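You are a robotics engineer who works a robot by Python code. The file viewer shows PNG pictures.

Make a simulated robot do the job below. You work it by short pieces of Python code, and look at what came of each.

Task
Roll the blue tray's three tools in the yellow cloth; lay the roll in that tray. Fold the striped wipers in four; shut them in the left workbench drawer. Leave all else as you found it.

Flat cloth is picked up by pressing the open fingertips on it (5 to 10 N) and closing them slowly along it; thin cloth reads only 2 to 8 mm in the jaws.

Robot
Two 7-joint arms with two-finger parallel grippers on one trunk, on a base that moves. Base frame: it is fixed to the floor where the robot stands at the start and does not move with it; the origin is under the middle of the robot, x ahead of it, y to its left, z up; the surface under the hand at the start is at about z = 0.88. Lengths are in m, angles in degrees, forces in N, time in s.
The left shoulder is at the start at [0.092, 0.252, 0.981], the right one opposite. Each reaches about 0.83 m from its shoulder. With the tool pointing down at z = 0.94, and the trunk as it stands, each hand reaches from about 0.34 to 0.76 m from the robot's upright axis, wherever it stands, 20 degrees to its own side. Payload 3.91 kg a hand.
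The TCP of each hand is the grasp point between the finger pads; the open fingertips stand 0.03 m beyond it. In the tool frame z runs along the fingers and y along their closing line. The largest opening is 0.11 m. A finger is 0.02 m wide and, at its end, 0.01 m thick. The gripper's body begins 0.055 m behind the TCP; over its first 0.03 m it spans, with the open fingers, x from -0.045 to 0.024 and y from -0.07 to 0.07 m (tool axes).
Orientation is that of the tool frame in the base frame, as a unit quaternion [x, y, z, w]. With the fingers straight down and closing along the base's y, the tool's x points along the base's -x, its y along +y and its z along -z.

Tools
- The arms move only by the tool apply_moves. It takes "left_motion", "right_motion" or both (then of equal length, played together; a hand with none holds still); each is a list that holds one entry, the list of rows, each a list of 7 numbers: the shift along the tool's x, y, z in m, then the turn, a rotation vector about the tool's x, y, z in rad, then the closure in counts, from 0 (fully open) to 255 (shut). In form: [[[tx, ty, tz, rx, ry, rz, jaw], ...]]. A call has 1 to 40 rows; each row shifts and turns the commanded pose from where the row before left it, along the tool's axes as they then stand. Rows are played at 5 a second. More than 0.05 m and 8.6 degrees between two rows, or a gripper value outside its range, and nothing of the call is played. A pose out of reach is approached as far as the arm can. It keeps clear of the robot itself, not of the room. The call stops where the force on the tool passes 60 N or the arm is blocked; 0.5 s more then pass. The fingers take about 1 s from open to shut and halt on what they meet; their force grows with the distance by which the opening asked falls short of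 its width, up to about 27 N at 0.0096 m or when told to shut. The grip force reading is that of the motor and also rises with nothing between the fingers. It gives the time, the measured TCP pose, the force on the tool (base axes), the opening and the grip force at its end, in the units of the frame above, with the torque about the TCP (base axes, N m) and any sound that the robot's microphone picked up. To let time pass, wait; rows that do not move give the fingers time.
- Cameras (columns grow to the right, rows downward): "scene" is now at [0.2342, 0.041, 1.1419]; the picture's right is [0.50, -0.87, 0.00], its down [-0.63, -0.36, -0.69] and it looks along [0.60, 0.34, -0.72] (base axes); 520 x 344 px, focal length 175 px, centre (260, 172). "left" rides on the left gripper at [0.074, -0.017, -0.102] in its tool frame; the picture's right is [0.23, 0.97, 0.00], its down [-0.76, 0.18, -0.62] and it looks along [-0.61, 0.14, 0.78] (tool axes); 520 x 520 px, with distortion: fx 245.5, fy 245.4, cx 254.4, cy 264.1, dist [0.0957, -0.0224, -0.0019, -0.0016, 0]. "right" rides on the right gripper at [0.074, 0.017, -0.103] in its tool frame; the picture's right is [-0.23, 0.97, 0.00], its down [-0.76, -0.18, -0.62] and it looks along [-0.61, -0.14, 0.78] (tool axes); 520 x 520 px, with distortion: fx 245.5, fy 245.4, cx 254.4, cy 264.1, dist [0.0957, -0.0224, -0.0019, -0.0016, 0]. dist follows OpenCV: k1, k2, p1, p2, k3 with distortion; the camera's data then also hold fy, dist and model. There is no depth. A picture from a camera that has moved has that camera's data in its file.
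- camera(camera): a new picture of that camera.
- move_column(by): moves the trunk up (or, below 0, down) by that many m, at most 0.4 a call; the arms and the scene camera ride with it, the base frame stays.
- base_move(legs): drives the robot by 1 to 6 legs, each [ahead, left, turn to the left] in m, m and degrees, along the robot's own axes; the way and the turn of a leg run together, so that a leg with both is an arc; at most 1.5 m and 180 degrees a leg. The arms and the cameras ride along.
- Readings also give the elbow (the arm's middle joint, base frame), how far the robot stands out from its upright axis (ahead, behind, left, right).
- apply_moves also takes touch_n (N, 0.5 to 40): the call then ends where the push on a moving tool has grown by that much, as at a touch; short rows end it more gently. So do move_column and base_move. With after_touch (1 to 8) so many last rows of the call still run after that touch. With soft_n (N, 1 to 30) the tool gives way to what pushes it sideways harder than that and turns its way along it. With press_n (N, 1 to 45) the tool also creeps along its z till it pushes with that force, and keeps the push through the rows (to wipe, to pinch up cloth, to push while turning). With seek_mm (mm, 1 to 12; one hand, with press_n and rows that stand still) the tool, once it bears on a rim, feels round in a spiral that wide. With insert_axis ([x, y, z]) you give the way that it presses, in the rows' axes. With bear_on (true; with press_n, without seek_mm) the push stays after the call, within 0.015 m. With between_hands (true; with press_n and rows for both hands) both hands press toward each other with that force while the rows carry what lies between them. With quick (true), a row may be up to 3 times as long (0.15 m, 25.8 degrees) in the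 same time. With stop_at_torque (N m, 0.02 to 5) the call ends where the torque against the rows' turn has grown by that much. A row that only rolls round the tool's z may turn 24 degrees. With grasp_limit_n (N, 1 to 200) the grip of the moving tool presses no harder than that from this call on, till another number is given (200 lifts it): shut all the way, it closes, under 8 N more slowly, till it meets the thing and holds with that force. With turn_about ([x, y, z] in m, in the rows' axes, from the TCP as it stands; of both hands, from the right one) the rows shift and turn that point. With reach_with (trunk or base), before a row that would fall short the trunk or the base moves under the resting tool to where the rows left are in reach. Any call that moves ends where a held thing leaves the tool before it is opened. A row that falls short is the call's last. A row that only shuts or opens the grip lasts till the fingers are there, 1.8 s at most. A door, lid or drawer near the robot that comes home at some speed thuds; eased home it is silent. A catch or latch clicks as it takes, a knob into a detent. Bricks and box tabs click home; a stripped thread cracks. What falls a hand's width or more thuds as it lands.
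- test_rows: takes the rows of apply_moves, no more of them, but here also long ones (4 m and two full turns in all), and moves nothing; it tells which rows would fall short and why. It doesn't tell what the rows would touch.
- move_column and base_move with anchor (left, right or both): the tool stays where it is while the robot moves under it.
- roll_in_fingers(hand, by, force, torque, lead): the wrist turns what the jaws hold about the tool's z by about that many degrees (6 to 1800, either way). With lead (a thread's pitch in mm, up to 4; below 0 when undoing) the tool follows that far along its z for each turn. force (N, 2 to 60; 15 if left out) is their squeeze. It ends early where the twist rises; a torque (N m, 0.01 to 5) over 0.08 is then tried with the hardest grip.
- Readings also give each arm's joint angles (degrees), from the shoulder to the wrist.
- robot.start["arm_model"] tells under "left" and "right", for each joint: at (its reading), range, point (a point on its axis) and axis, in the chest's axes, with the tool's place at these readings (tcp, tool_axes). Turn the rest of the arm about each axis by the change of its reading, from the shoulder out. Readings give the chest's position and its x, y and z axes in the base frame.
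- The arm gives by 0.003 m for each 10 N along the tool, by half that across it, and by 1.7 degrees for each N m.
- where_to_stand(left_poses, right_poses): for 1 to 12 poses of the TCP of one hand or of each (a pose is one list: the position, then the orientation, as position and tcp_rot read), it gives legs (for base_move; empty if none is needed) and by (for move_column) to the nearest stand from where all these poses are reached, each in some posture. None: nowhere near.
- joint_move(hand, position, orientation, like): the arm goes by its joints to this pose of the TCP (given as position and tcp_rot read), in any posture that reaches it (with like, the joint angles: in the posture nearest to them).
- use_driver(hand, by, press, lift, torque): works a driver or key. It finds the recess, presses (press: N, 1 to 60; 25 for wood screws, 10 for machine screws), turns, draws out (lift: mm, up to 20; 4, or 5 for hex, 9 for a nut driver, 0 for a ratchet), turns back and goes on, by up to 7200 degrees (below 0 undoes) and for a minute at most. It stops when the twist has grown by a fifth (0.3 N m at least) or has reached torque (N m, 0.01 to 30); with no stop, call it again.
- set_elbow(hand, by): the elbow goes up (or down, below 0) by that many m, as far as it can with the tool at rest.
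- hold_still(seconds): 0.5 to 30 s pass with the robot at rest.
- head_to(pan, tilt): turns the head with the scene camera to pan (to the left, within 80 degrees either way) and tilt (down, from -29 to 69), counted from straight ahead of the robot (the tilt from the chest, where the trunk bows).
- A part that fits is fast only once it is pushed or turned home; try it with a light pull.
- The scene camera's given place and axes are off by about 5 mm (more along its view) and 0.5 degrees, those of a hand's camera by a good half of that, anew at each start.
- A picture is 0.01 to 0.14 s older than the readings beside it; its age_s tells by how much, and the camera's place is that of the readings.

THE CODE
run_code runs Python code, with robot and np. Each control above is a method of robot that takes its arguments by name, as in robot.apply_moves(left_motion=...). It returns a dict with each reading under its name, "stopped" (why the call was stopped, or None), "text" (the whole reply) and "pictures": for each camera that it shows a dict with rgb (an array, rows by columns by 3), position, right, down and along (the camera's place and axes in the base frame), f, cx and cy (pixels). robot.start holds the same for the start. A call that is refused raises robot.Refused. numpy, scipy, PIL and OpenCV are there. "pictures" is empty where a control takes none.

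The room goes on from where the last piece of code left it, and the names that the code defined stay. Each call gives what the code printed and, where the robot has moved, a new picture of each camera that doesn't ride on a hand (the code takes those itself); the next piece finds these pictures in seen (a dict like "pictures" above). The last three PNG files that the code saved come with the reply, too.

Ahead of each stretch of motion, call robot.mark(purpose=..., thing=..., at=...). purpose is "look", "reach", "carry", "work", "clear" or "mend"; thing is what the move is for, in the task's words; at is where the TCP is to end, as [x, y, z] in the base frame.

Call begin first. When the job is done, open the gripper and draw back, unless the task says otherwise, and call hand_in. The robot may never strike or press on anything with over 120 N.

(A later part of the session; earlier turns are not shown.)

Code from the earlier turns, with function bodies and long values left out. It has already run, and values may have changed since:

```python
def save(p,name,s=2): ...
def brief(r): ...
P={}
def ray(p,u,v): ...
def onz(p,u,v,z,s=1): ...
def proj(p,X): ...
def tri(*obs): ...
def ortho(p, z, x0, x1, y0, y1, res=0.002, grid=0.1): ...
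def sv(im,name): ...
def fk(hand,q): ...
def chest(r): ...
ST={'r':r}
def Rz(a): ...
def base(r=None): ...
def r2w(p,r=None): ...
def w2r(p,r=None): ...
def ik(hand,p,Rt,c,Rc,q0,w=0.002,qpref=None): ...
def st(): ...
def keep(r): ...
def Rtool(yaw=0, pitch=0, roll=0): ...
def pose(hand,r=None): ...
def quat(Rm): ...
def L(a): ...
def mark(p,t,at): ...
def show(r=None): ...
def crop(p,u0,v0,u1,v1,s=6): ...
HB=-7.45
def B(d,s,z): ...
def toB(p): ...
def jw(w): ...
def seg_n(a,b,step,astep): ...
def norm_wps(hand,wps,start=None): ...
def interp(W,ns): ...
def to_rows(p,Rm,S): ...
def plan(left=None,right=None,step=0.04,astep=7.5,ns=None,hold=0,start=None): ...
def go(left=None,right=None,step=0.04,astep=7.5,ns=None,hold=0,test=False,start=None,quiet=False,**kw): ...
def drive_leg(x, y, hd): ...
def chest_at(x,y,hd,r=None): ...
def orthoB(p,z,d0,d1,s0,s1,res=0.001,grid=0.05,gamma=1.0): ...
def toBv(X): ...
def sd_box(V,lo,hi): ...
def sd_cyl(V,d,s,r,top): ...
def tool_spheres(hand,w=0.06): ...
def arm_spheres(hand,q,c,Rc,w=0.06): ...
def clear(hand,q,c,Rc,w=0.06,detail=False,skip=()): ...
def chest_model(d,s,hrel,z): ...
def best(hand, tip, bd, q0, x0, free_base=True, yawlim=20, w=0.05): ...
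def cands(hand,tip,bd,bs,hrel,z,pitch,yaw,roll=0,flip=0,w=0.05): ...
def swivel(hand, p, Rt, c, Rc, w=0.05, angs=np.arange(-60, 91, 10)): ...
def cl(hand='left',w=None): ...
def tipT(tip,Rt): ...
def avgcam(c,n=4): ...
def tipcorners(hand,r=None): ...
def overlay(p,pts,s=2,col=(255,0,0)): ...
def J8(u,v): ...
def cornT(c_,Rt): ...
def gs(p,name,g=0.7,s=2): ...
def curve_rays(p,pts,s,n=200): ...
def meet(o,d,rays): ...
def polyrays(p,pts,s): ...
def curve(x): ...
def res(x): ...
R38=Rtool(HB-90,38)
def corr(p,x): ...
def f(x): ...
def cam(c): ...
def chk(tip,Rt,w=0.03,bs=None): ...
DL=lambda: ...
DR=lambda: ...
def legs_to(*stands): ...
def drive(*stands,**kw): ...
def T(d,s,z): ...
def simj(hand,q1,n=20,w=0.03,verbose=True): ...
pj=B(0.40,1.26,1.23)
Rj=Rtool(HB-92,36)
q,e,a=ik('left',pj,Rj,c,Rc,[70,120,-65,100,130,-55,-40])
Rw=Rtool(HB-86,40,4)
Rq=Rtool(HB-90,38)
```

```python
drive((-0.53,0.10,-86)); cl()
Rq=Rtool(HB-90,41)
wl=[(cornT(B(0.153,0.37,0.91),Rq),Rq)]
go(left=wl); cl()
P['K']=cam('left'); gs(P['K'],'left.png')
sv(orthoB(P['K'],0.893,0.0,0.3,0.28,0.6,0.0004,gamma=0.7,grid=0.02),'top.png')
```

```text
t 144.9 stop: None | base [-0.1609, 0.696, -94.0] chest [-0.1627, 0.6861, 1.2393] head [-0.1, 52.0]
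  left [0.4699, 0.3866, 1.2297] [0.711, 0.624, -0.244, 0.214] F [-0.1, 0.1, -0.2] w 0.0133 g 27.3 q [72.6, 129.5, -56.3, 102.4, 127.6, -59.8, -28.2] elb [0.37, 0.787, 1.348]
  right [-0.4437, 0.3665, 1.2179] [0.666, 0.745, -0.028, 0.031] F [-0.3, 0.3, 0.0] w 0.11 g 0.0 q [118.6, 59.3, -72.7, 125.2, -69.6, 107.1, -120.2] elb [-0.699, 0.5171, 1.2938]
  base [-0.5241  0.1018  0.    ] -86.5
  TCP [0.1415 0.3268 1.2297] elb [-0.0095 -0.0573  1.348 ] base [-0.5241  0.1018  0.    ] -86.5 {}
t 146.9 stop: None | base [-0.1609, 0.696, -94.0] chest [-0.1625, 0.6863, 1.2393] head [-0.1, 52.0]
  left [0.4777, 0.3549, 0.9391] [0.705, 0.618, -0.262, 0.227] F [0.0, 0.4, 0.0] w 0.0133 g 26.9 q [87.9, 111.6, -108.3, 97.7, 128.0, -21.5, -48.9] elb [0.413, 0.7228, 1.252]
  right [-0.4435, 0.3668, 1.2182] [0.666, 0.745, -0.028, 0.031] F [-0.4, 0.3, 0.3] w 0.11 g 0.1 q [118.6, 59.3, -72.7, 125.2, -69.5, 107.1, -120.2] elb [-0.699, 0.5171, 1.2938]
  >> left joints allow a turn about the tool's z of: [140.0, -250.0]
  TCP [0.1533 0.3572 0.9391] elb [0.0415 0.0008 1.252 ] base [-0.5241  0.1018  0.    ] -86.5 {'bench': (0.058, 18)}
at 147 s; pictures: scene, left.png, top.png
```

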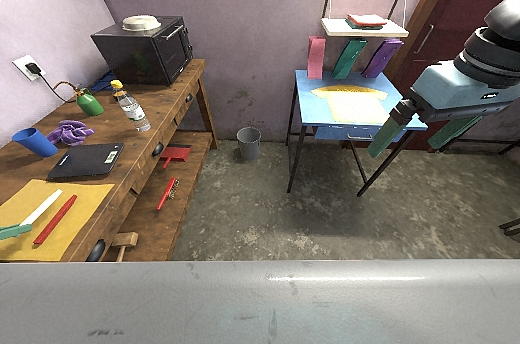

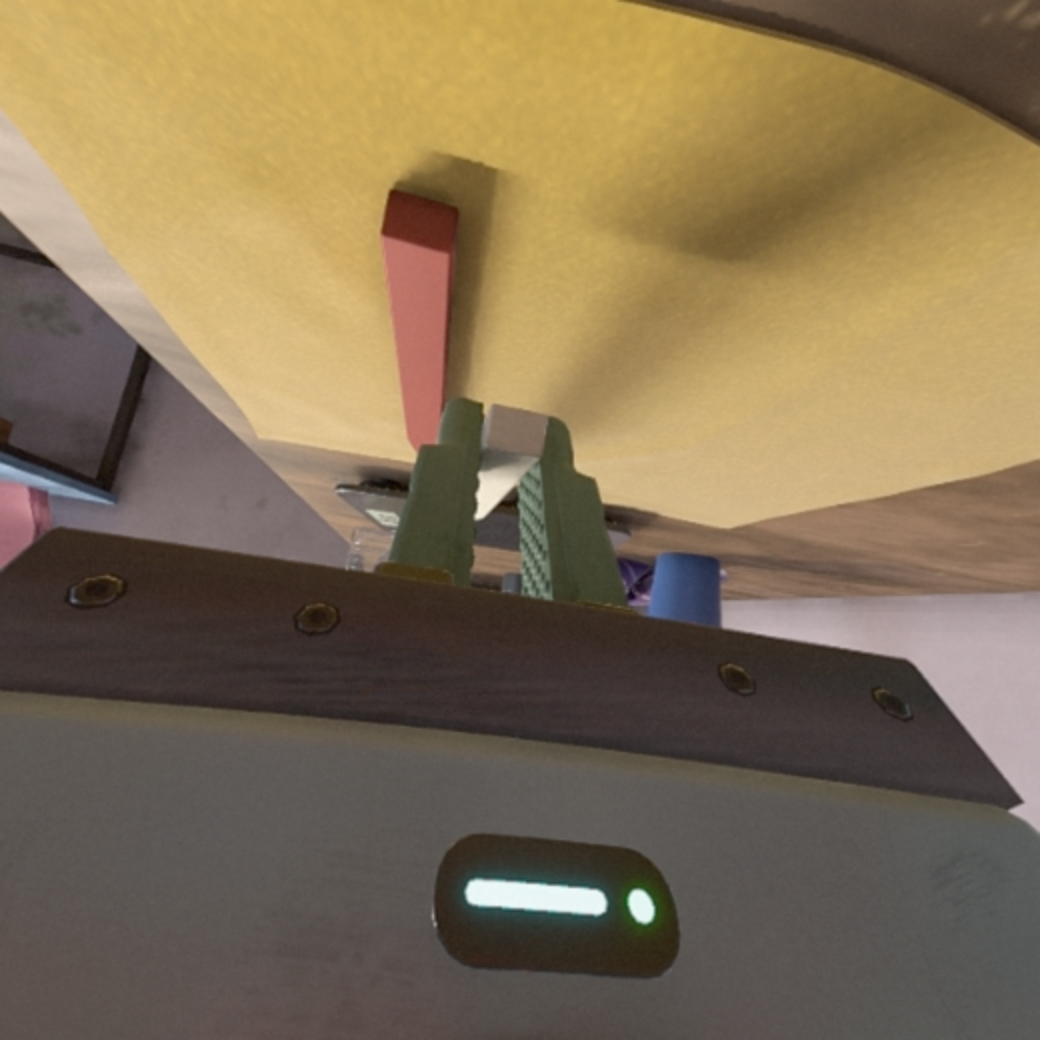

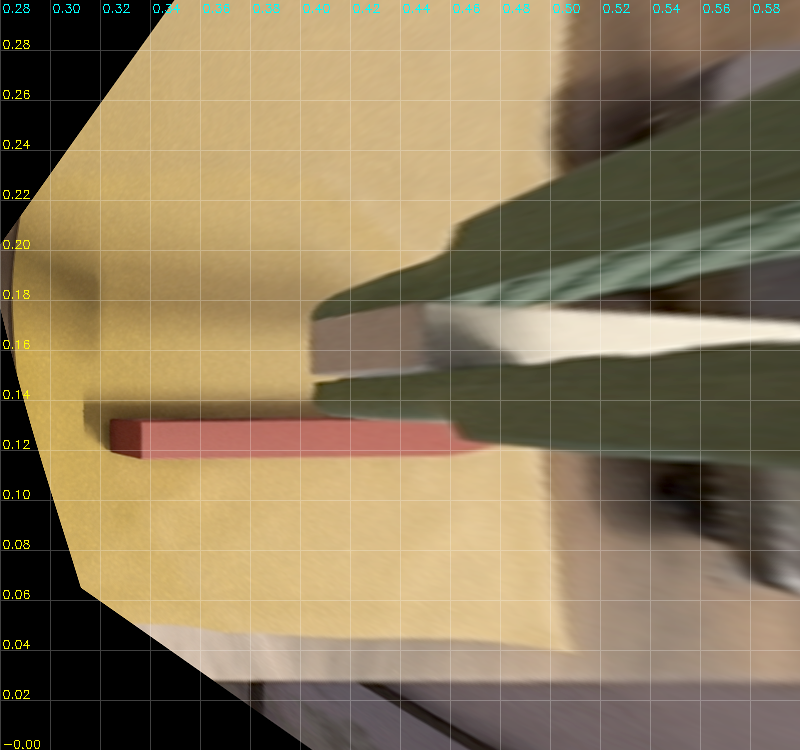

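```python
def corner(hand='left'):
    p,Rt=pose(hand); return toB(p+0.03*Rt[:,2]+0.01*Rt[:,0])
go(left=[(cornT(B(0.156,0.367,0.881),Rq),Rq)],step=0.006,touch_n=2); print(corner())
if corner()[2]<0.89:
    p,Rt=pose('left'); mark('clear','white tool',r2w((0.2,0.68,1.23)))
    go(left=[(p+[0,0,0.001],Rq),(None,None,jw(0.021)),(p+[0,0,0.06],Rq)],ns=[1,3,3],quiet=True)
    P['L']=cam('left'); gs(P['L'],'left.png')
    go(left=[(B(0.145,0.32,1.23),R38)]); cl()
    P['M']=avgcam('scene'); sv(orthoB(P['M'],0.89,-0.02,0.42,0.2,0.68,0.0006),'top.png')
```

```text
t 148.5 stop: None | base [-0.1609, 0.696, -94.0] chest [-0.1627, 0.6865, 1.2393] head [-0.1, 52.0]
  left [0.4793, 0.357, 0.9104] [0.702, 0.618, -0.265, 0.235] F [0.5, 0.4, -0.2] w 0.0133 g 27.1 q [94.3, 109.9, -117.6, 95.1, 132.7, -18.4, -55.7] elb [0.415, 0.717, 1.235]
  right [-0.4436, 0.367, 1.218] [0.666, 0.745, -0.028, 0.031] F [-0.3, 0.5, -0.1] w 0.11 g 0.1 q [118.6, 59.3, -72.7, 125.2, -69.6, 107.1, -120.2] elb [-0.699, 0.5171, 1.2938]
  >> left joints allow a turn about the tool's z of: [130.0, -250.0]
[0.1547 0.3673 0.8813]
t 153.0 stop: None | base [-0.1609, 0.696, -94.0] chest [-0.1625, 0.6862, 1.2391] head [-0.1, 52.0]
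  left [0.4756, 0.3928, 1.23] [0.71, 0.624, -0.245, 0.214] F [0.1, 0.3, 0.1] w 0.0213 g 0.0 q [74.5, 129.5, -57.3, 101.7, 127.1, -61.0, -28.9] elb [0.3707, 0.7909, 1.3421]
  right [-0.4434, 0.3668, 1.2179] [0.666, 0.745, -0.028, 0.031] F [-0.5, 0.2, 0.0] w 0.11 g 0.0 q [118.7, 59.3, -72.7, 125.2, -69.5, 107.1, -120.2] elb [-0.699, 0.517, 1.293]
  >> left joints allow a turn about the tool's z of: [150.0, -220.0]
  TCP [0.1463 0.3199 1.23  ] elb [-0.0093 -0.0612  1.3421] base [-0.5241  0.1018  0.    ] -86.5 {}
at 153 s; pictures: scene, left.png, top.png
```

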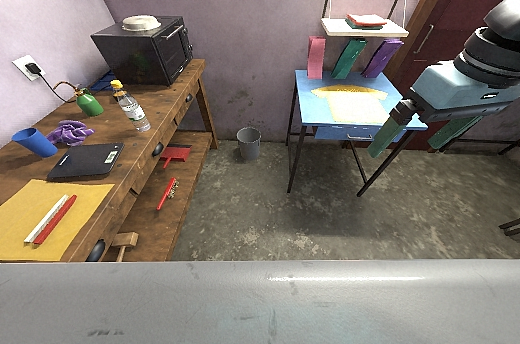

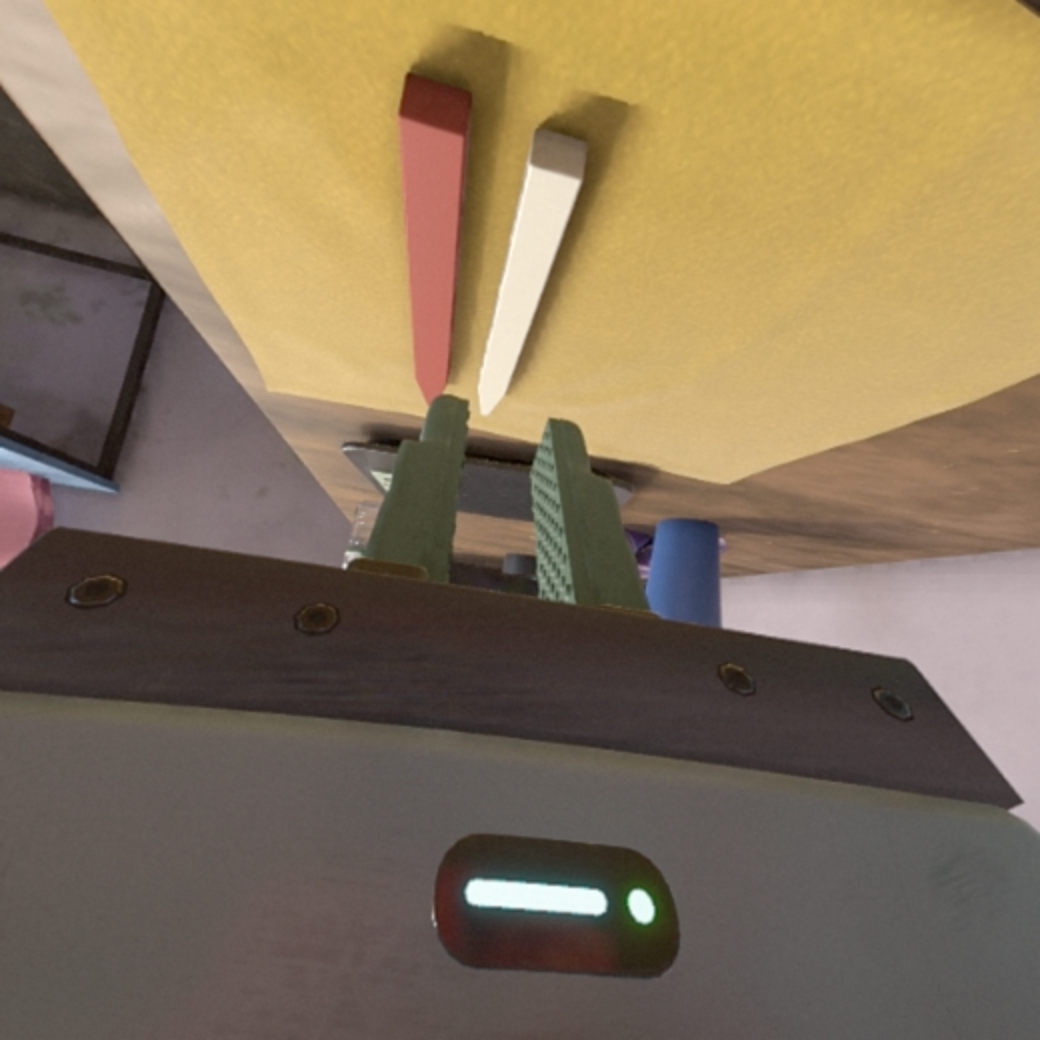

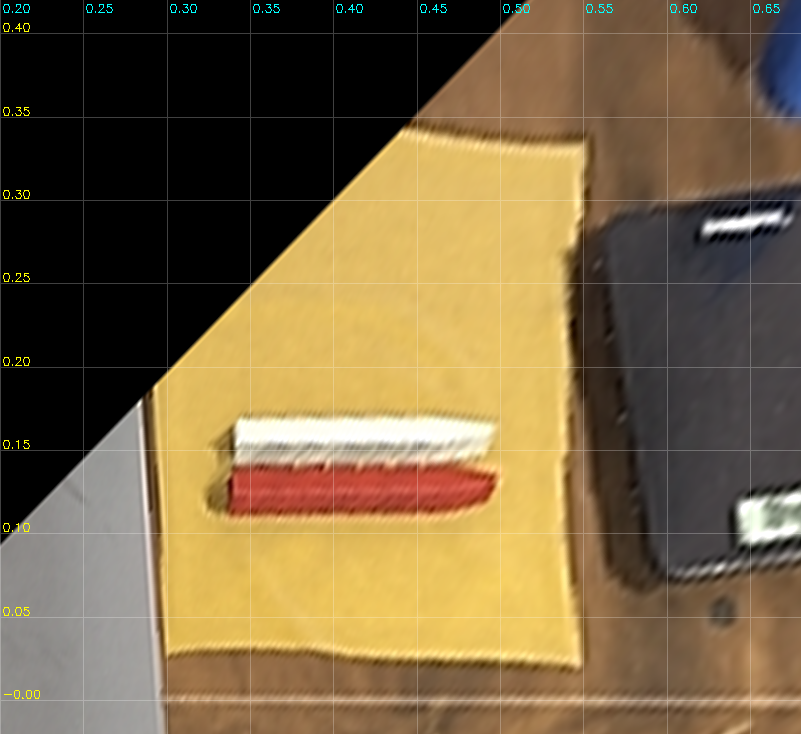

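```python
mark('reach','yellow tool',B(0.476,1.325,0.918))
drive((-0.268,1.05,-86)); cl()
Ry=Rtool(HB-90,36,-4)
chk(B(0.476,1.343,0.893),Ry,0.07)
go(left=[(B(0.49,1.26,1.16),R38),(cornT(B(0.482,1.30,0.97),Ry),Ry,jw(0.072))],step=0.03); cl()
P['N']=avgcam('left'); gs(P['N'],'left.png')
sv(orthoB(P['N'],0.90,0.38,0.58,1.2,1.45,0.0003,gamma=0.55,grid=0.02),'top.png')
```

```text
t 158.2 stop: None | base [-0.0232, -0.268, -92.7] chest [-0.0219, -0.2723, 1.2391] head [-0.1, 52.0]
  left [0.6215, -0.5537, 1.2304] [0.704, 0.631, -0.243, 0.217] F [0.1, 0.6, 0.5] w 0.0213 g 0.0 q [74.5, 129.4, -57.3, 101.7, 127.1, -60.9, -28.9] elb [0.5099, -0.159, 1.342]
  right [-0.2966, -0.597, 1.2186] [0.659, 0.751, -0.028, 0.032] F [0.1, 0.6, 0.1] w 0.11 g 0.1 q [118.7, 59.3, -72.7, 125.2, -69.5, 107.1, -120.2] elb [-0.5538, -0.453, 1.2939]
  base [-0.2626  1.0398  0.    ] -85.2
  TCP [0.4137 1.2395 1.2304] elb [0.2519 0.8626 1.342 ] base [-0.2626  1.0398  0.    ] -85.2 {}
[(10, 0.017, ('oven', 0)), (20, 0.017, ('oven', 0)), (30, 0.017, ('oven', 0)), (40, 0.017, ('oven', 0)), (50, 0.017, ('oven', 0))]
t 160.6 stop: None | base [-0.0232, -0.2684, -92.7] chest [-0.0215, -0.274, 1.239] head [-0.1, 52.0]
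  left [0.6855, -0.6146, 0.999] [0.72, 0.619, -0.257, 0.18] F [0.2, 0.5, 0.3] w 0.0722 g 0.0 q [80.3, 106.5, -91.0, 79.8, 134.9, -44.2, -54.4] elb [0.559, -0.26, 1.2601]
  right [-0.2961, -0.5986, 1.2182] [0.659, 0.751, -0.028, 0.032] F [0.1, 0.4, -0.2] w 0.11 g 0.2 q [118.7, 59.3, -72.7, 125.2, -69.5, 107.1, -120.2] elb [-0.5541, -0.454, 1.293]
  >> left joints allow a turn about the tool's z of: [120.0, -240.0]
  TCP [0.4851 1.2916 0.999 ] elb [0.3137 0.9564 1.2601] base [-0.2625  1.0402  0.    ] -85.2 {'oven': (0.023, 0), 'wall': (0.057, 5)}
at 161 s; pictures: scene, left.png, top.png
```

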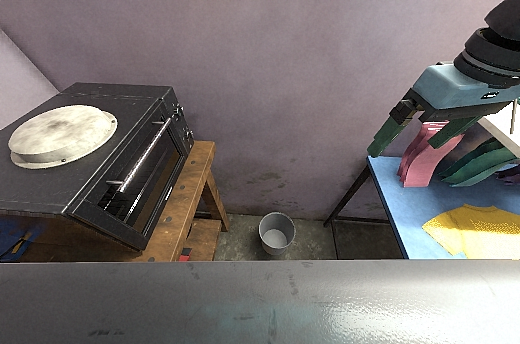

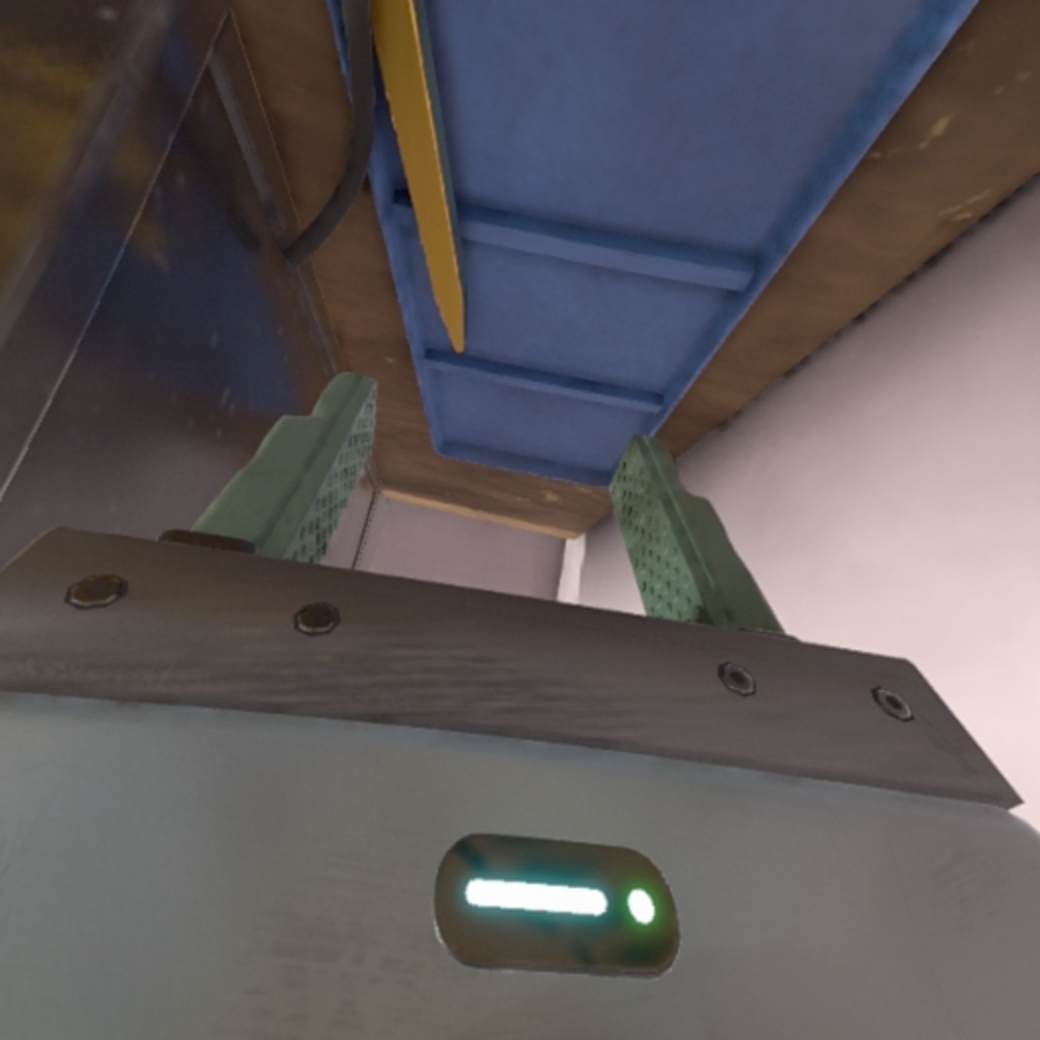

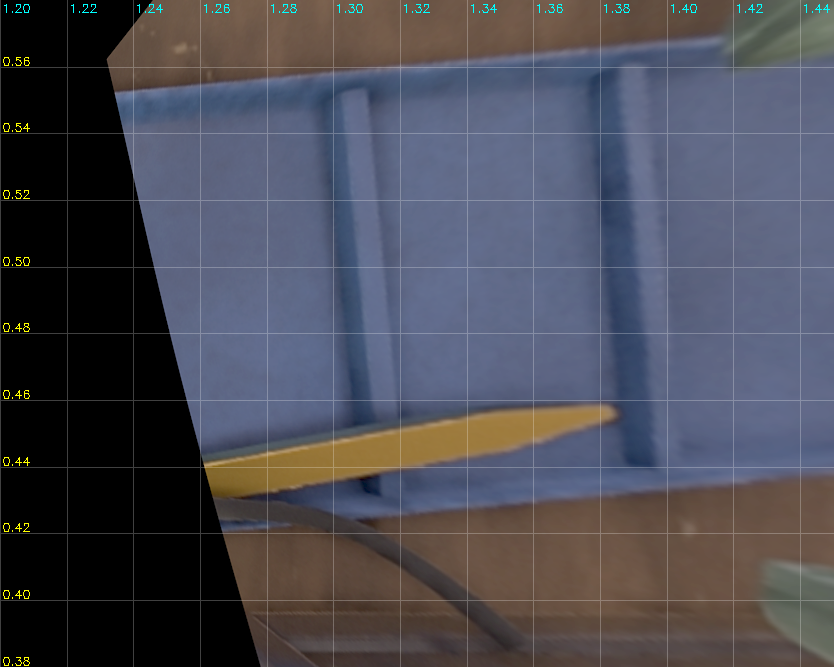

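```python
go(left=[(cornT(B(0.477,1.333,0.92),Ry),Ry)],step=0.02,quiet=True); cl()
go(left=[(cornT(B(0.476,1.335,0.893),Ry),Ry)],step=0.007,touch_n=4); cl(); print(corner())
P['O']=cam('left'); gs(P['O'],'c1.png')
if not ST['r']['stopped']:
    Ry2=Rtool(HB-87,36,-3)
    go(left=[(None,None,jw(0.045)),(cornT(B(0.479,1.335,0.887),Ry2),Ry2,jw(0.02)),(None,None,255)],ns=[4,4,3],hold=2); cl()
P['Q']=cam('left'); gs(P['Q'],'left.png')
```

```text
TCP [0.479  1.3237 0.9503] elb [0.3224 0.9936 1.241 ] base [-0.2625  1.0402  0.    ] -85.2 {'oven': (0.017, 0), 'tray': (0.053, 18)}
t 163.1 stop: None | base [-0.0232, -0.2684, -92.7] chest [-0.0214, -0.2741, 1.2389] head [-0.1, 52.0]
  left [0.674, -0.6479, 0.9234] [0.722, 0.62, -0.254, 0.175] F [0.4, 0.3, 0.1] w 0.0722 g 0.0 q [79.1, 96.4, -100.1, 72.9, 144.2, -36.0, -62.1] elb [0.5632, -0.312, 1.233]
  right [-0.2961, -0.5987, 1.218] [0.659, 0.751, -0.028, 0.032] F [0.2, 0.1, -0.1] w 0.11 g 0.1 q [118.7, 59.3, -72.7, 125.2, -69.5, 107.1, -120.2] elb [-0.5541, -0.454, 1.293]
  >> left joints allow a turn about the tool's z of: [110.0, -240.0]
  TCP [0.478  1.3261 0.9234] elb [0.3246 1.0074 1.233 ] base [-0.2625  1.0402  0.    ] -85.2 {'oven': (0.017, 6), 'bench': (0.04, 18), 'tray': (0.025, 18)}
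[0.4757 1.3355 0.8933]
t 166.5 stop: None | base [-0.0232, -0.2684, -92.7] chest [-0.0216, -0.2739, 1.239] head [-0.1, 52.0]
  left [0.6763, -0.6465, 0.917] [0.703, 0.638, -0.246, 0.195] F [0.3, 0.4, -0.1] w 0.0114 g 27.0 q [78.1, 97.0, -100.7, 75.0, 143.9, -30.6, -59.5] elb [0.5628, -0.3091, 1.234]
  right [-0.2962, -0.5986, 1.2181] [0.659, 0.751, -0.028, 0.032] F [0.3, 0.3, 0.0] w 0.11 g 0.1 q [118.7, 59.3, -72.7, 125.2, -69.5, 107.1, -120.2] elb [-0.5541, -0.454, 1.293]
  >> left joints allow a turn about the tool's z of: [120.0, -240.0]
  TCP [0.4801 1.3244 0.917 ] elb [0.3238 1.0046 1.234 ] base [-0.2625  1.0402  0.    ] -85.2 {'oven': (0.015, 6), 'bench': (0.037, 18), 'tray': (0.022, 18)}
at 167 s; pictures: scene, c1.png, left.png
```

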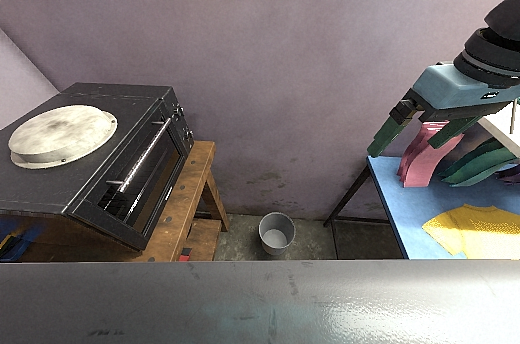

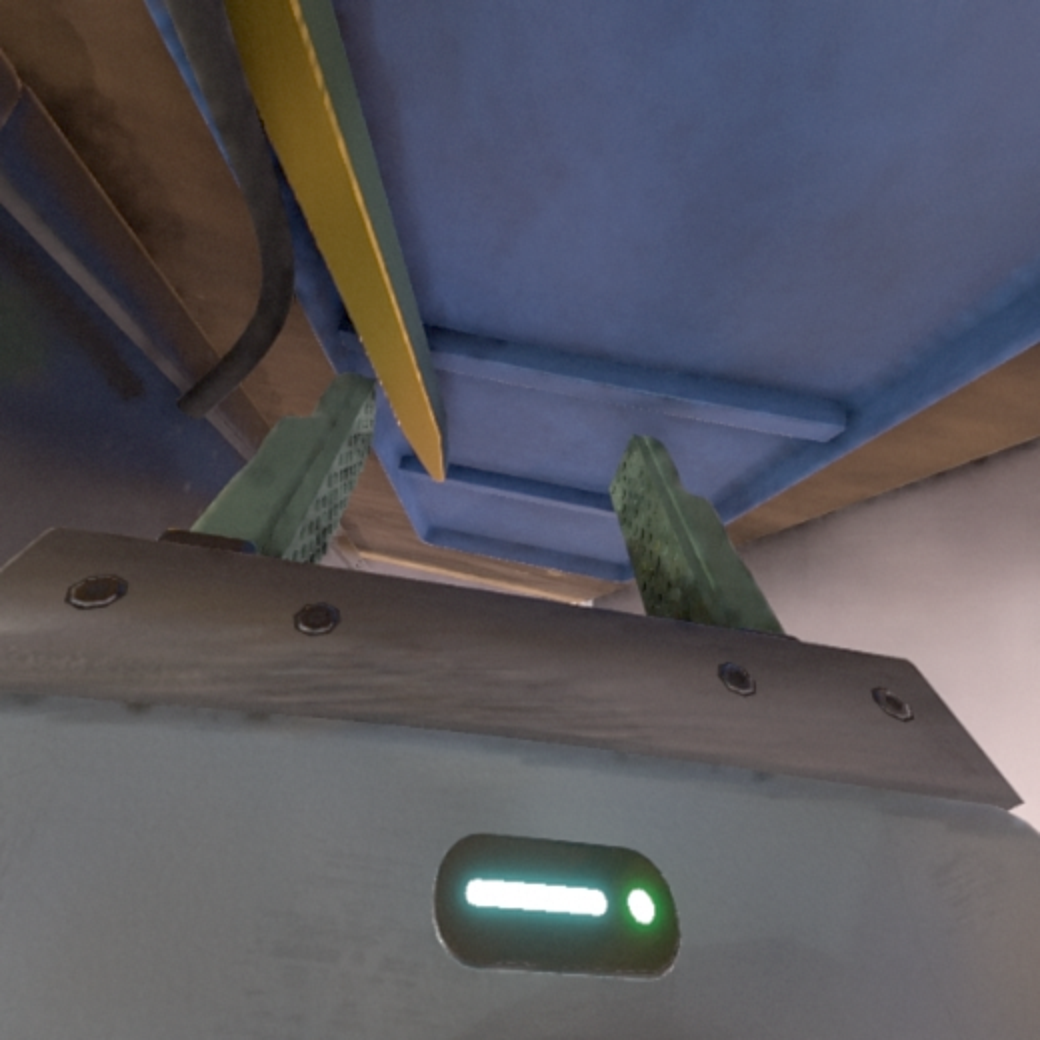

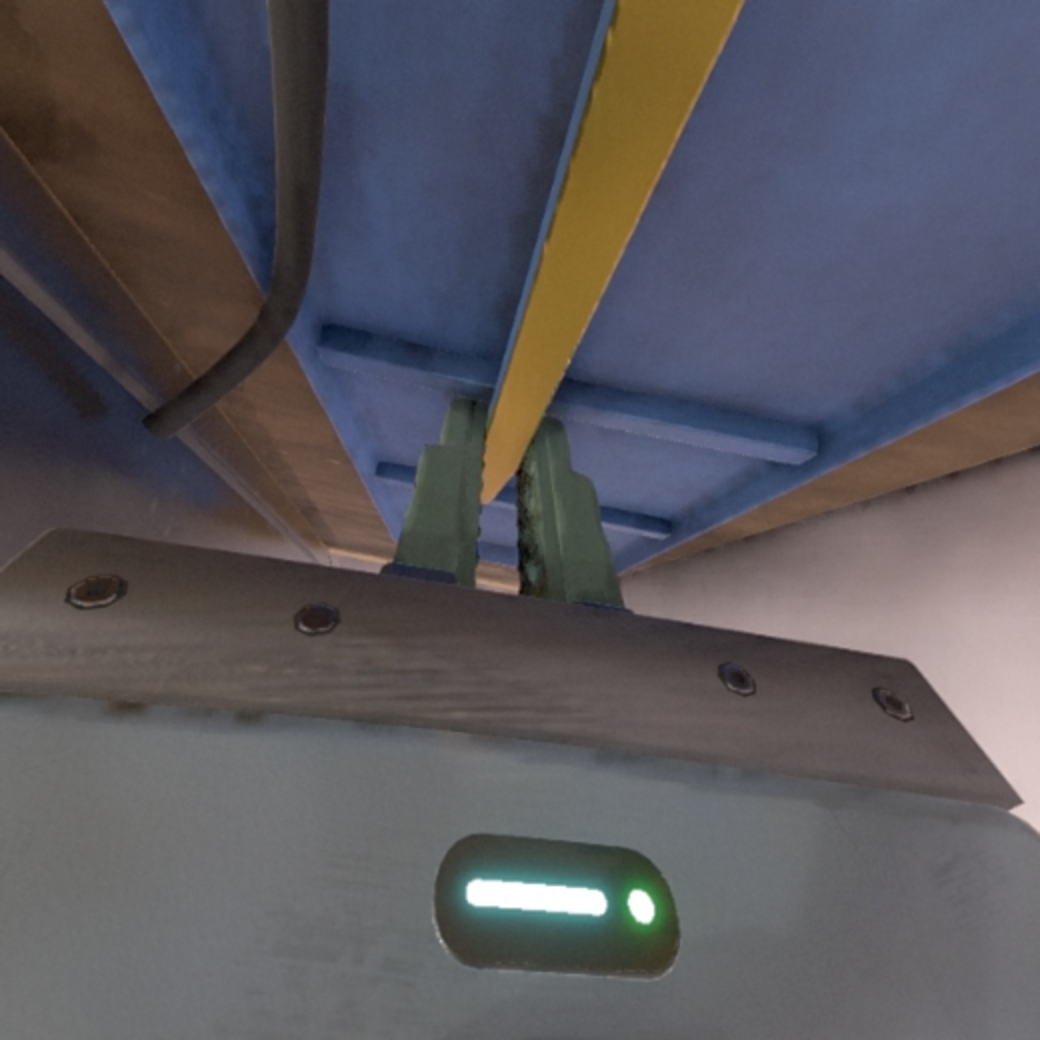

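```python
Rq=Rtool(HB-90,32)
mark('carry','yellow tool',cornT(B(0.094,0.442,0.881),Rq))
go(left=[(cornT(B(0.487,1.333,0.93),Ry2),Ry2),(cornT(B(0.495,1.29,1.05),R38),R38),(B(0.48,1.26,1.2),R38),(B(0.40,1.26,1.23),R38)],step=0.03,quiet=True); cl()
P['R']=cam('left')
drive((-0.56,0.16,-86)); cl()
go(left=[(cornT(B(0.094,0.442,0.912),Rq),Rq)]); cl()
P['S']=cam('left'); gs(P['S'],'left.png')
sv(orthoB(P['S'],0.893,0.0,0.3,0.28,0.6,0.0004,gamma=0.7,grid=0.02),'top.png')
```

```text
TCP [0.3998 1.2609 1.2299] elb [0.2612 0.8725 1.334 ] base [-0.2625  1.0402  0.    ] -85.2 {}
t 174.8 stop: None | base [-0.2021, 0.6456, -94.0] chest [-0.2002, 0.6404, 1.2391] head [-0.1, 52.0]
  left [0.4191, 0.3269, 1.2301] [0.718, 0.617, -0.247, 0.21] F [0.2, 0.7, -1.2] w 0.0114 g 26.6 q [75.2, 126.6, -55.1, 103.4, 123.7, -61.9, -24.4] elb [0.3421, 0.7309, 1.3341]
  right [-0.4821, 0.3221, 1.2184] [0.667, 0.744, -0.028, 0.031] F [0.1, 0.1, -0.1] w 0.11 g 0.1 q [118.7, 59.3, -72.7, 125.2, -69.5, 107.1, -120.2] elb [-0.737, 0.472, 1.293]
  base [-0.5584  0.1571  0.    ] -86.5
  TCP [0.0988 0.3926 1.2301] elb [-0.0299  0.002   1.3341] base [-0.5584  0.1571  0.    ] -86.5 {}
t 176.9 stop: None | base [-0.2021, 0.6453, -93.9] chest [-0.1998, 0.6389, 1.2391] head [-0.1, 52.0]
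  left [0.4092, 0.2843, 0.9425] [0.723, 0.634, -0.207, 0.182] F [0.4, 0.3, -1.2] w 0.0114 g 26.7 q [67.2, 107.5, -88.6, 101.9, 107.2, -24.1, -20.5] elb [0.3799, 0.636, 1.2769]
  right [-0.4815, 0.3203, 1.2183] [0.667, 0.744, -0.028, 0.031] F [0.4, 0.2, -0.2] w 0.11 g 0.1 q [118.7, 59.3, -72.7, 125.2, -69.5, 107.1, -120.2] elb [-0.7371, 0.4709, 1.2941]
  >> left joints allow a turn about the tool's z of: [150.0, -230.0]
  TCP [0.0945 0.4361 0.9425] elb [0.0199 0.0912 1.2769] base [-0.5584  0.1574  0.    ] -86.5 {}
at 177 s; pictures: scene, left.png, top.png
```

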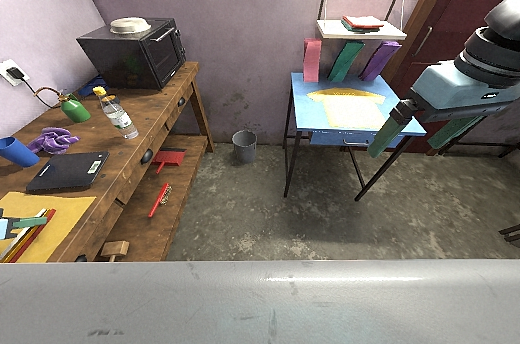

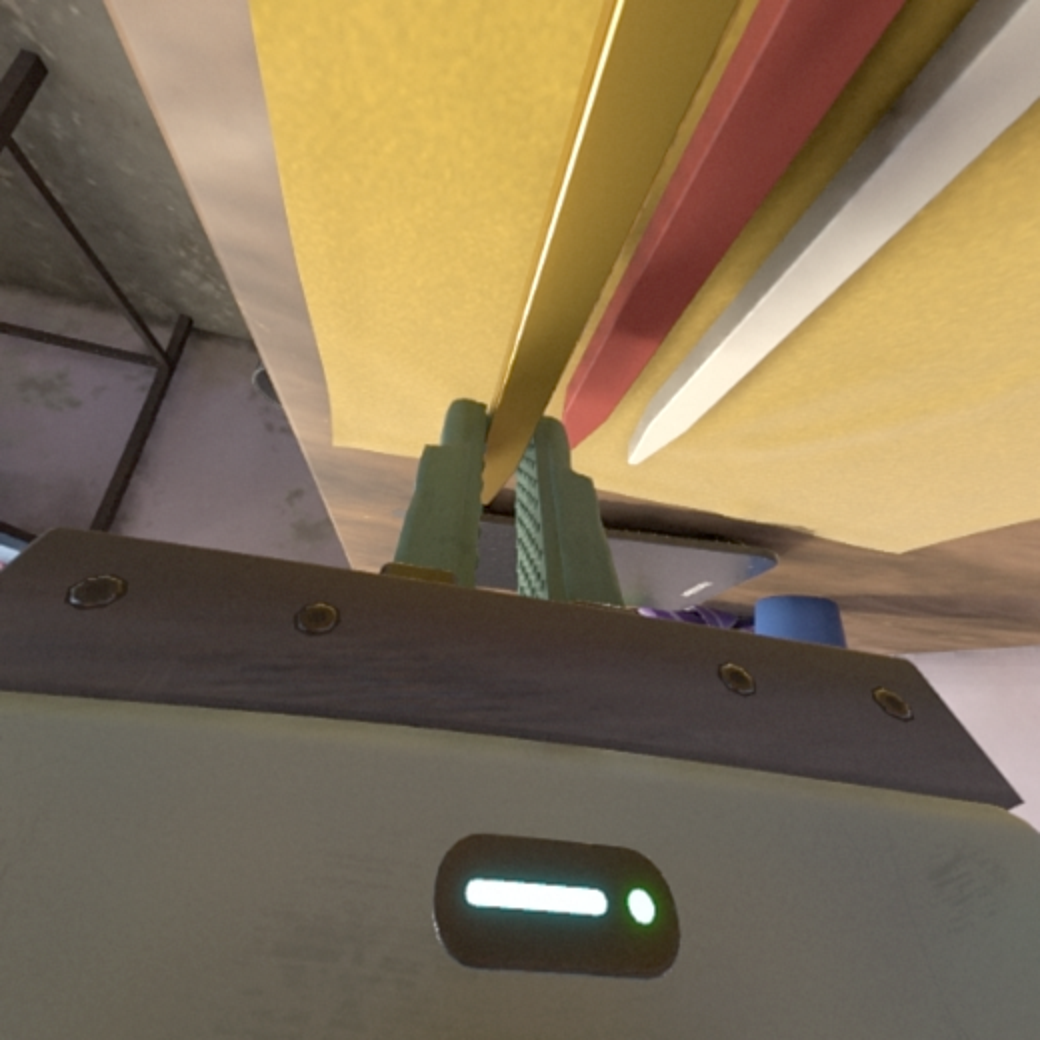

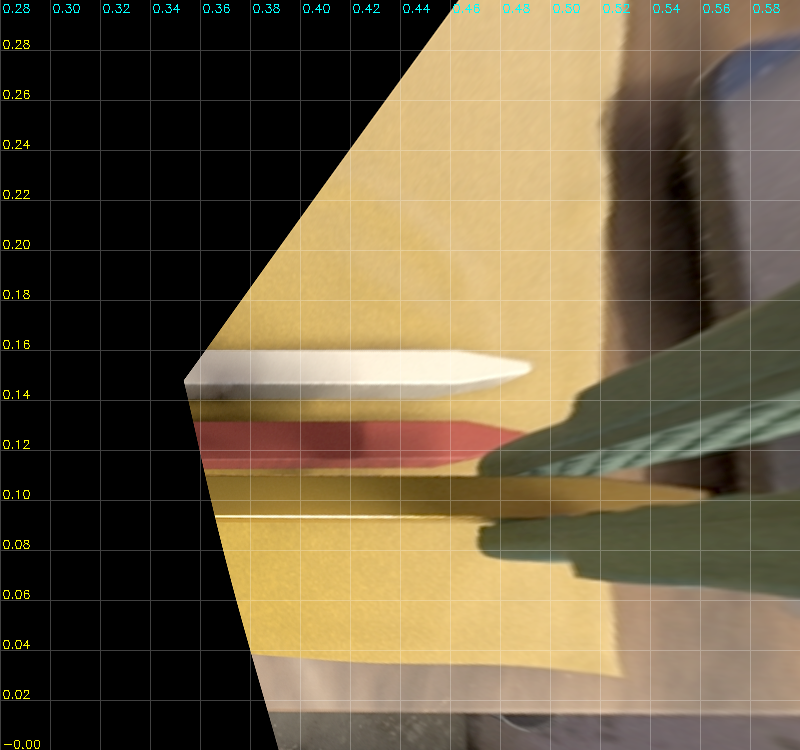

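```python
go(left=[(cornT(B(0.094,0.442,0.8815),Rq),Rq)],step=0.006,touch_n=2.5,quiet=True); print(corner())
if corner()[2]<0.89:
    p,Rt=pose('left')
    go(left=[(p+[0,0,0.001],Rq),(None,None,jw(0.019)),(p+[0,0,0.025],Rq)],ns=[1,3,2],quiet=True)
    Rs=Rtool(HB-90,20)
    mark('work','three tools',cornT(B(0.125,0.405,0.8845),Rs))
    go(left=[(cornT(B(0.125,0.405,0.91),Rs),Rs,jw(0.088))],ns=[4],hold=1,quiet=True)
    P['T']=cam('left'); gs(P['T'],'c1.png'); print(corner())
    sv(orthoB(P['T'],0.893,0.0,0.3,0.28,0.6,0.0004,gamma=0.7,grid=0.02),'top.png')
```

```text
[0.0944 0.4411 0.8818]
[0.1251 0.4045 0.9108]
at 181 s; pictures: scene, c1.png, top.png
```

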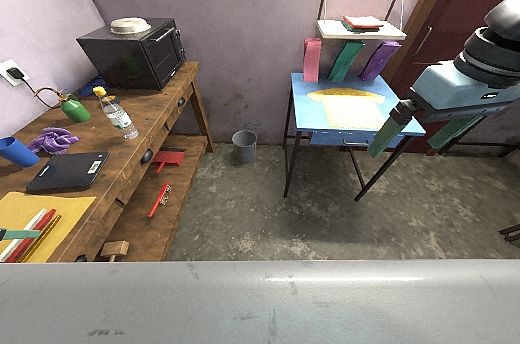

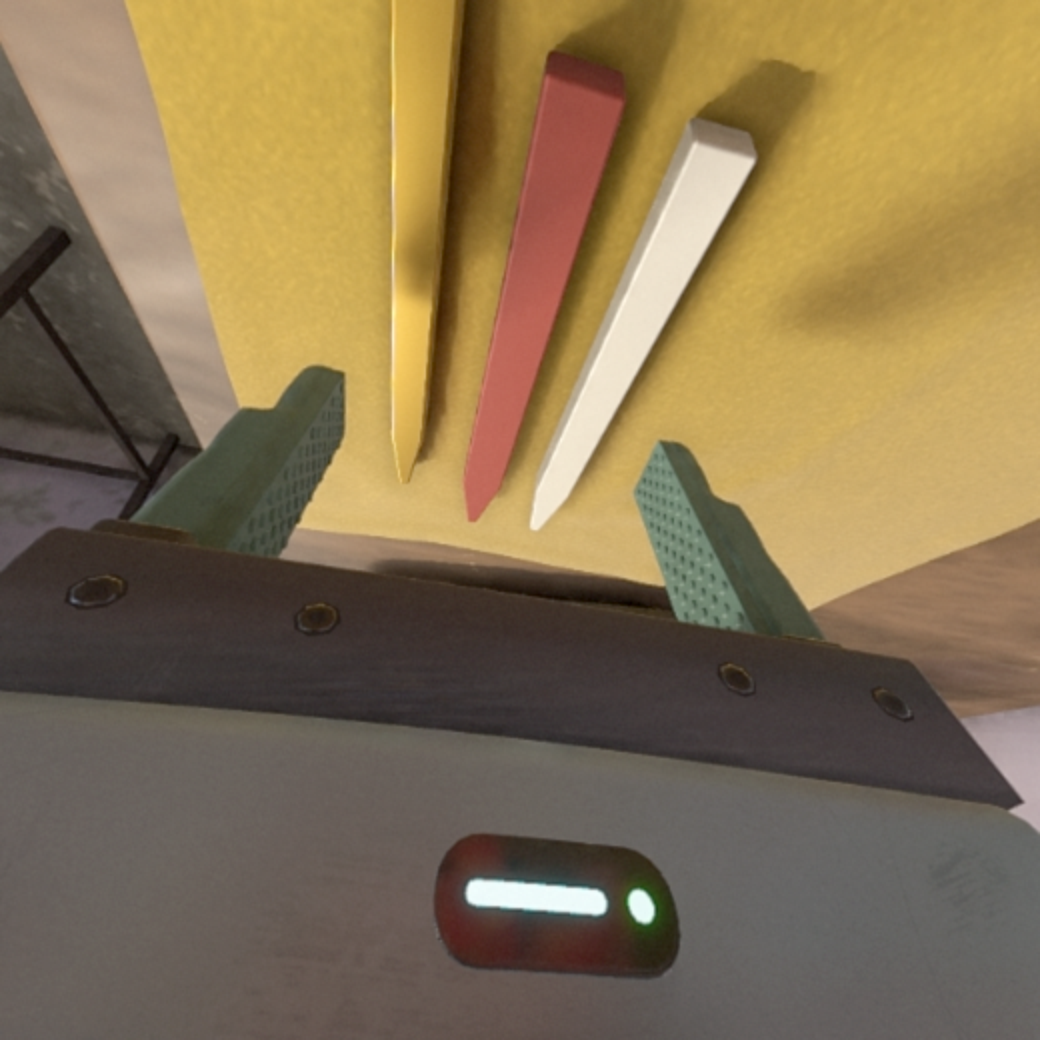

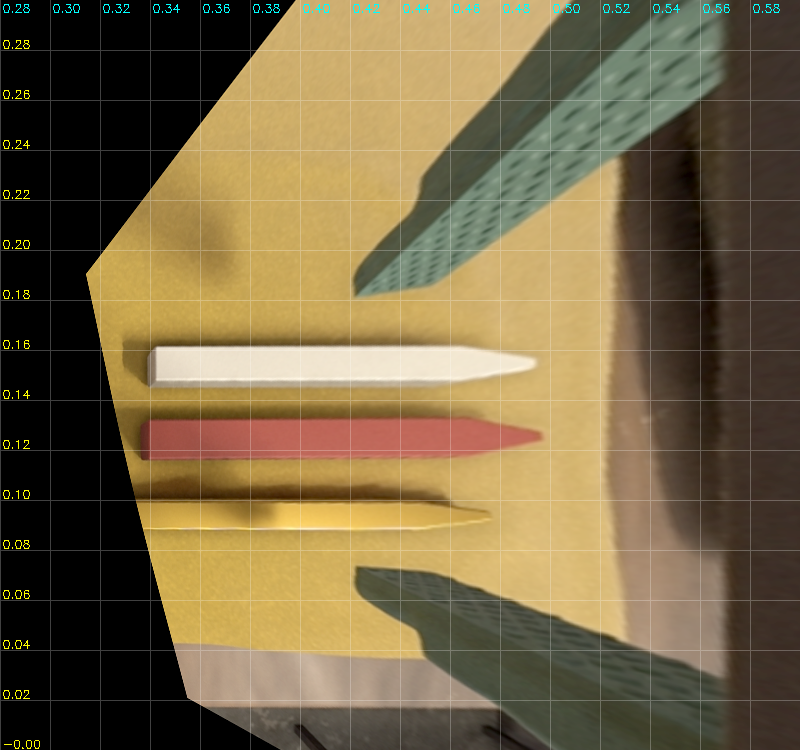

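```python
go(left=[(cornT(B(0.125,0.402,0.885),Rs),Rs)],step=0.008,quiet=True); print(corner())
go(left=[(None,None,jw(0.039))],ns=[9],hold=2)
P['U']=cam('left'); gs(P['U'],'c1.png')
mark('clear','three tools',B(0.12,0.36,1.05))
go(left=[(None,None,jw(0.055)),(cornT(B(0.125,0.37,0.96),Rs),Rs)],ns=[2,3],quiet=True)
P['V']=cam('left'); gs(P['V'],'left.png')
sv(orthoB(P['V'],0.893,0.0,0.3,0.28,0.6,0.0004,gamma=0.7,grid=0.02),'top.png')
```

```text
[0.1252 0.4024 0.885 ]
t 185.0 stop: None | base [-0.2021, 0.6454, -93.9] chest [-0.2001, 0.6391, 1.239] head [-0.1, 52.0]
  left [0.4439, 0.3146, 0.9167] [0.74, 0.65, -0.131, 0.115] F [0.1, 0.5, 0.0] w 0.0415 g 8.1 q [63.9, 105.0, -87.1, 94.1, 108.8, -35.2, -24.1] elb [0.3808, 0.622, 1.2719]
  right [-0.4818, 0.3206, 1.2181] [0.667, 0.744, -0.028, 0.031] F [0.2, 0.1, 0.0] w 0.11 g 0.1 q [118.7, 59.3, -72.7, 125.2, -69.5, 107.1, -120.2] elb [-0.737, 0.4709, 1.293]
  >> left joints allow a turn about the tool's z of: [150.0, -230.0]
at 187 s; pictures: scene, c1.png, left.png, top.png
```

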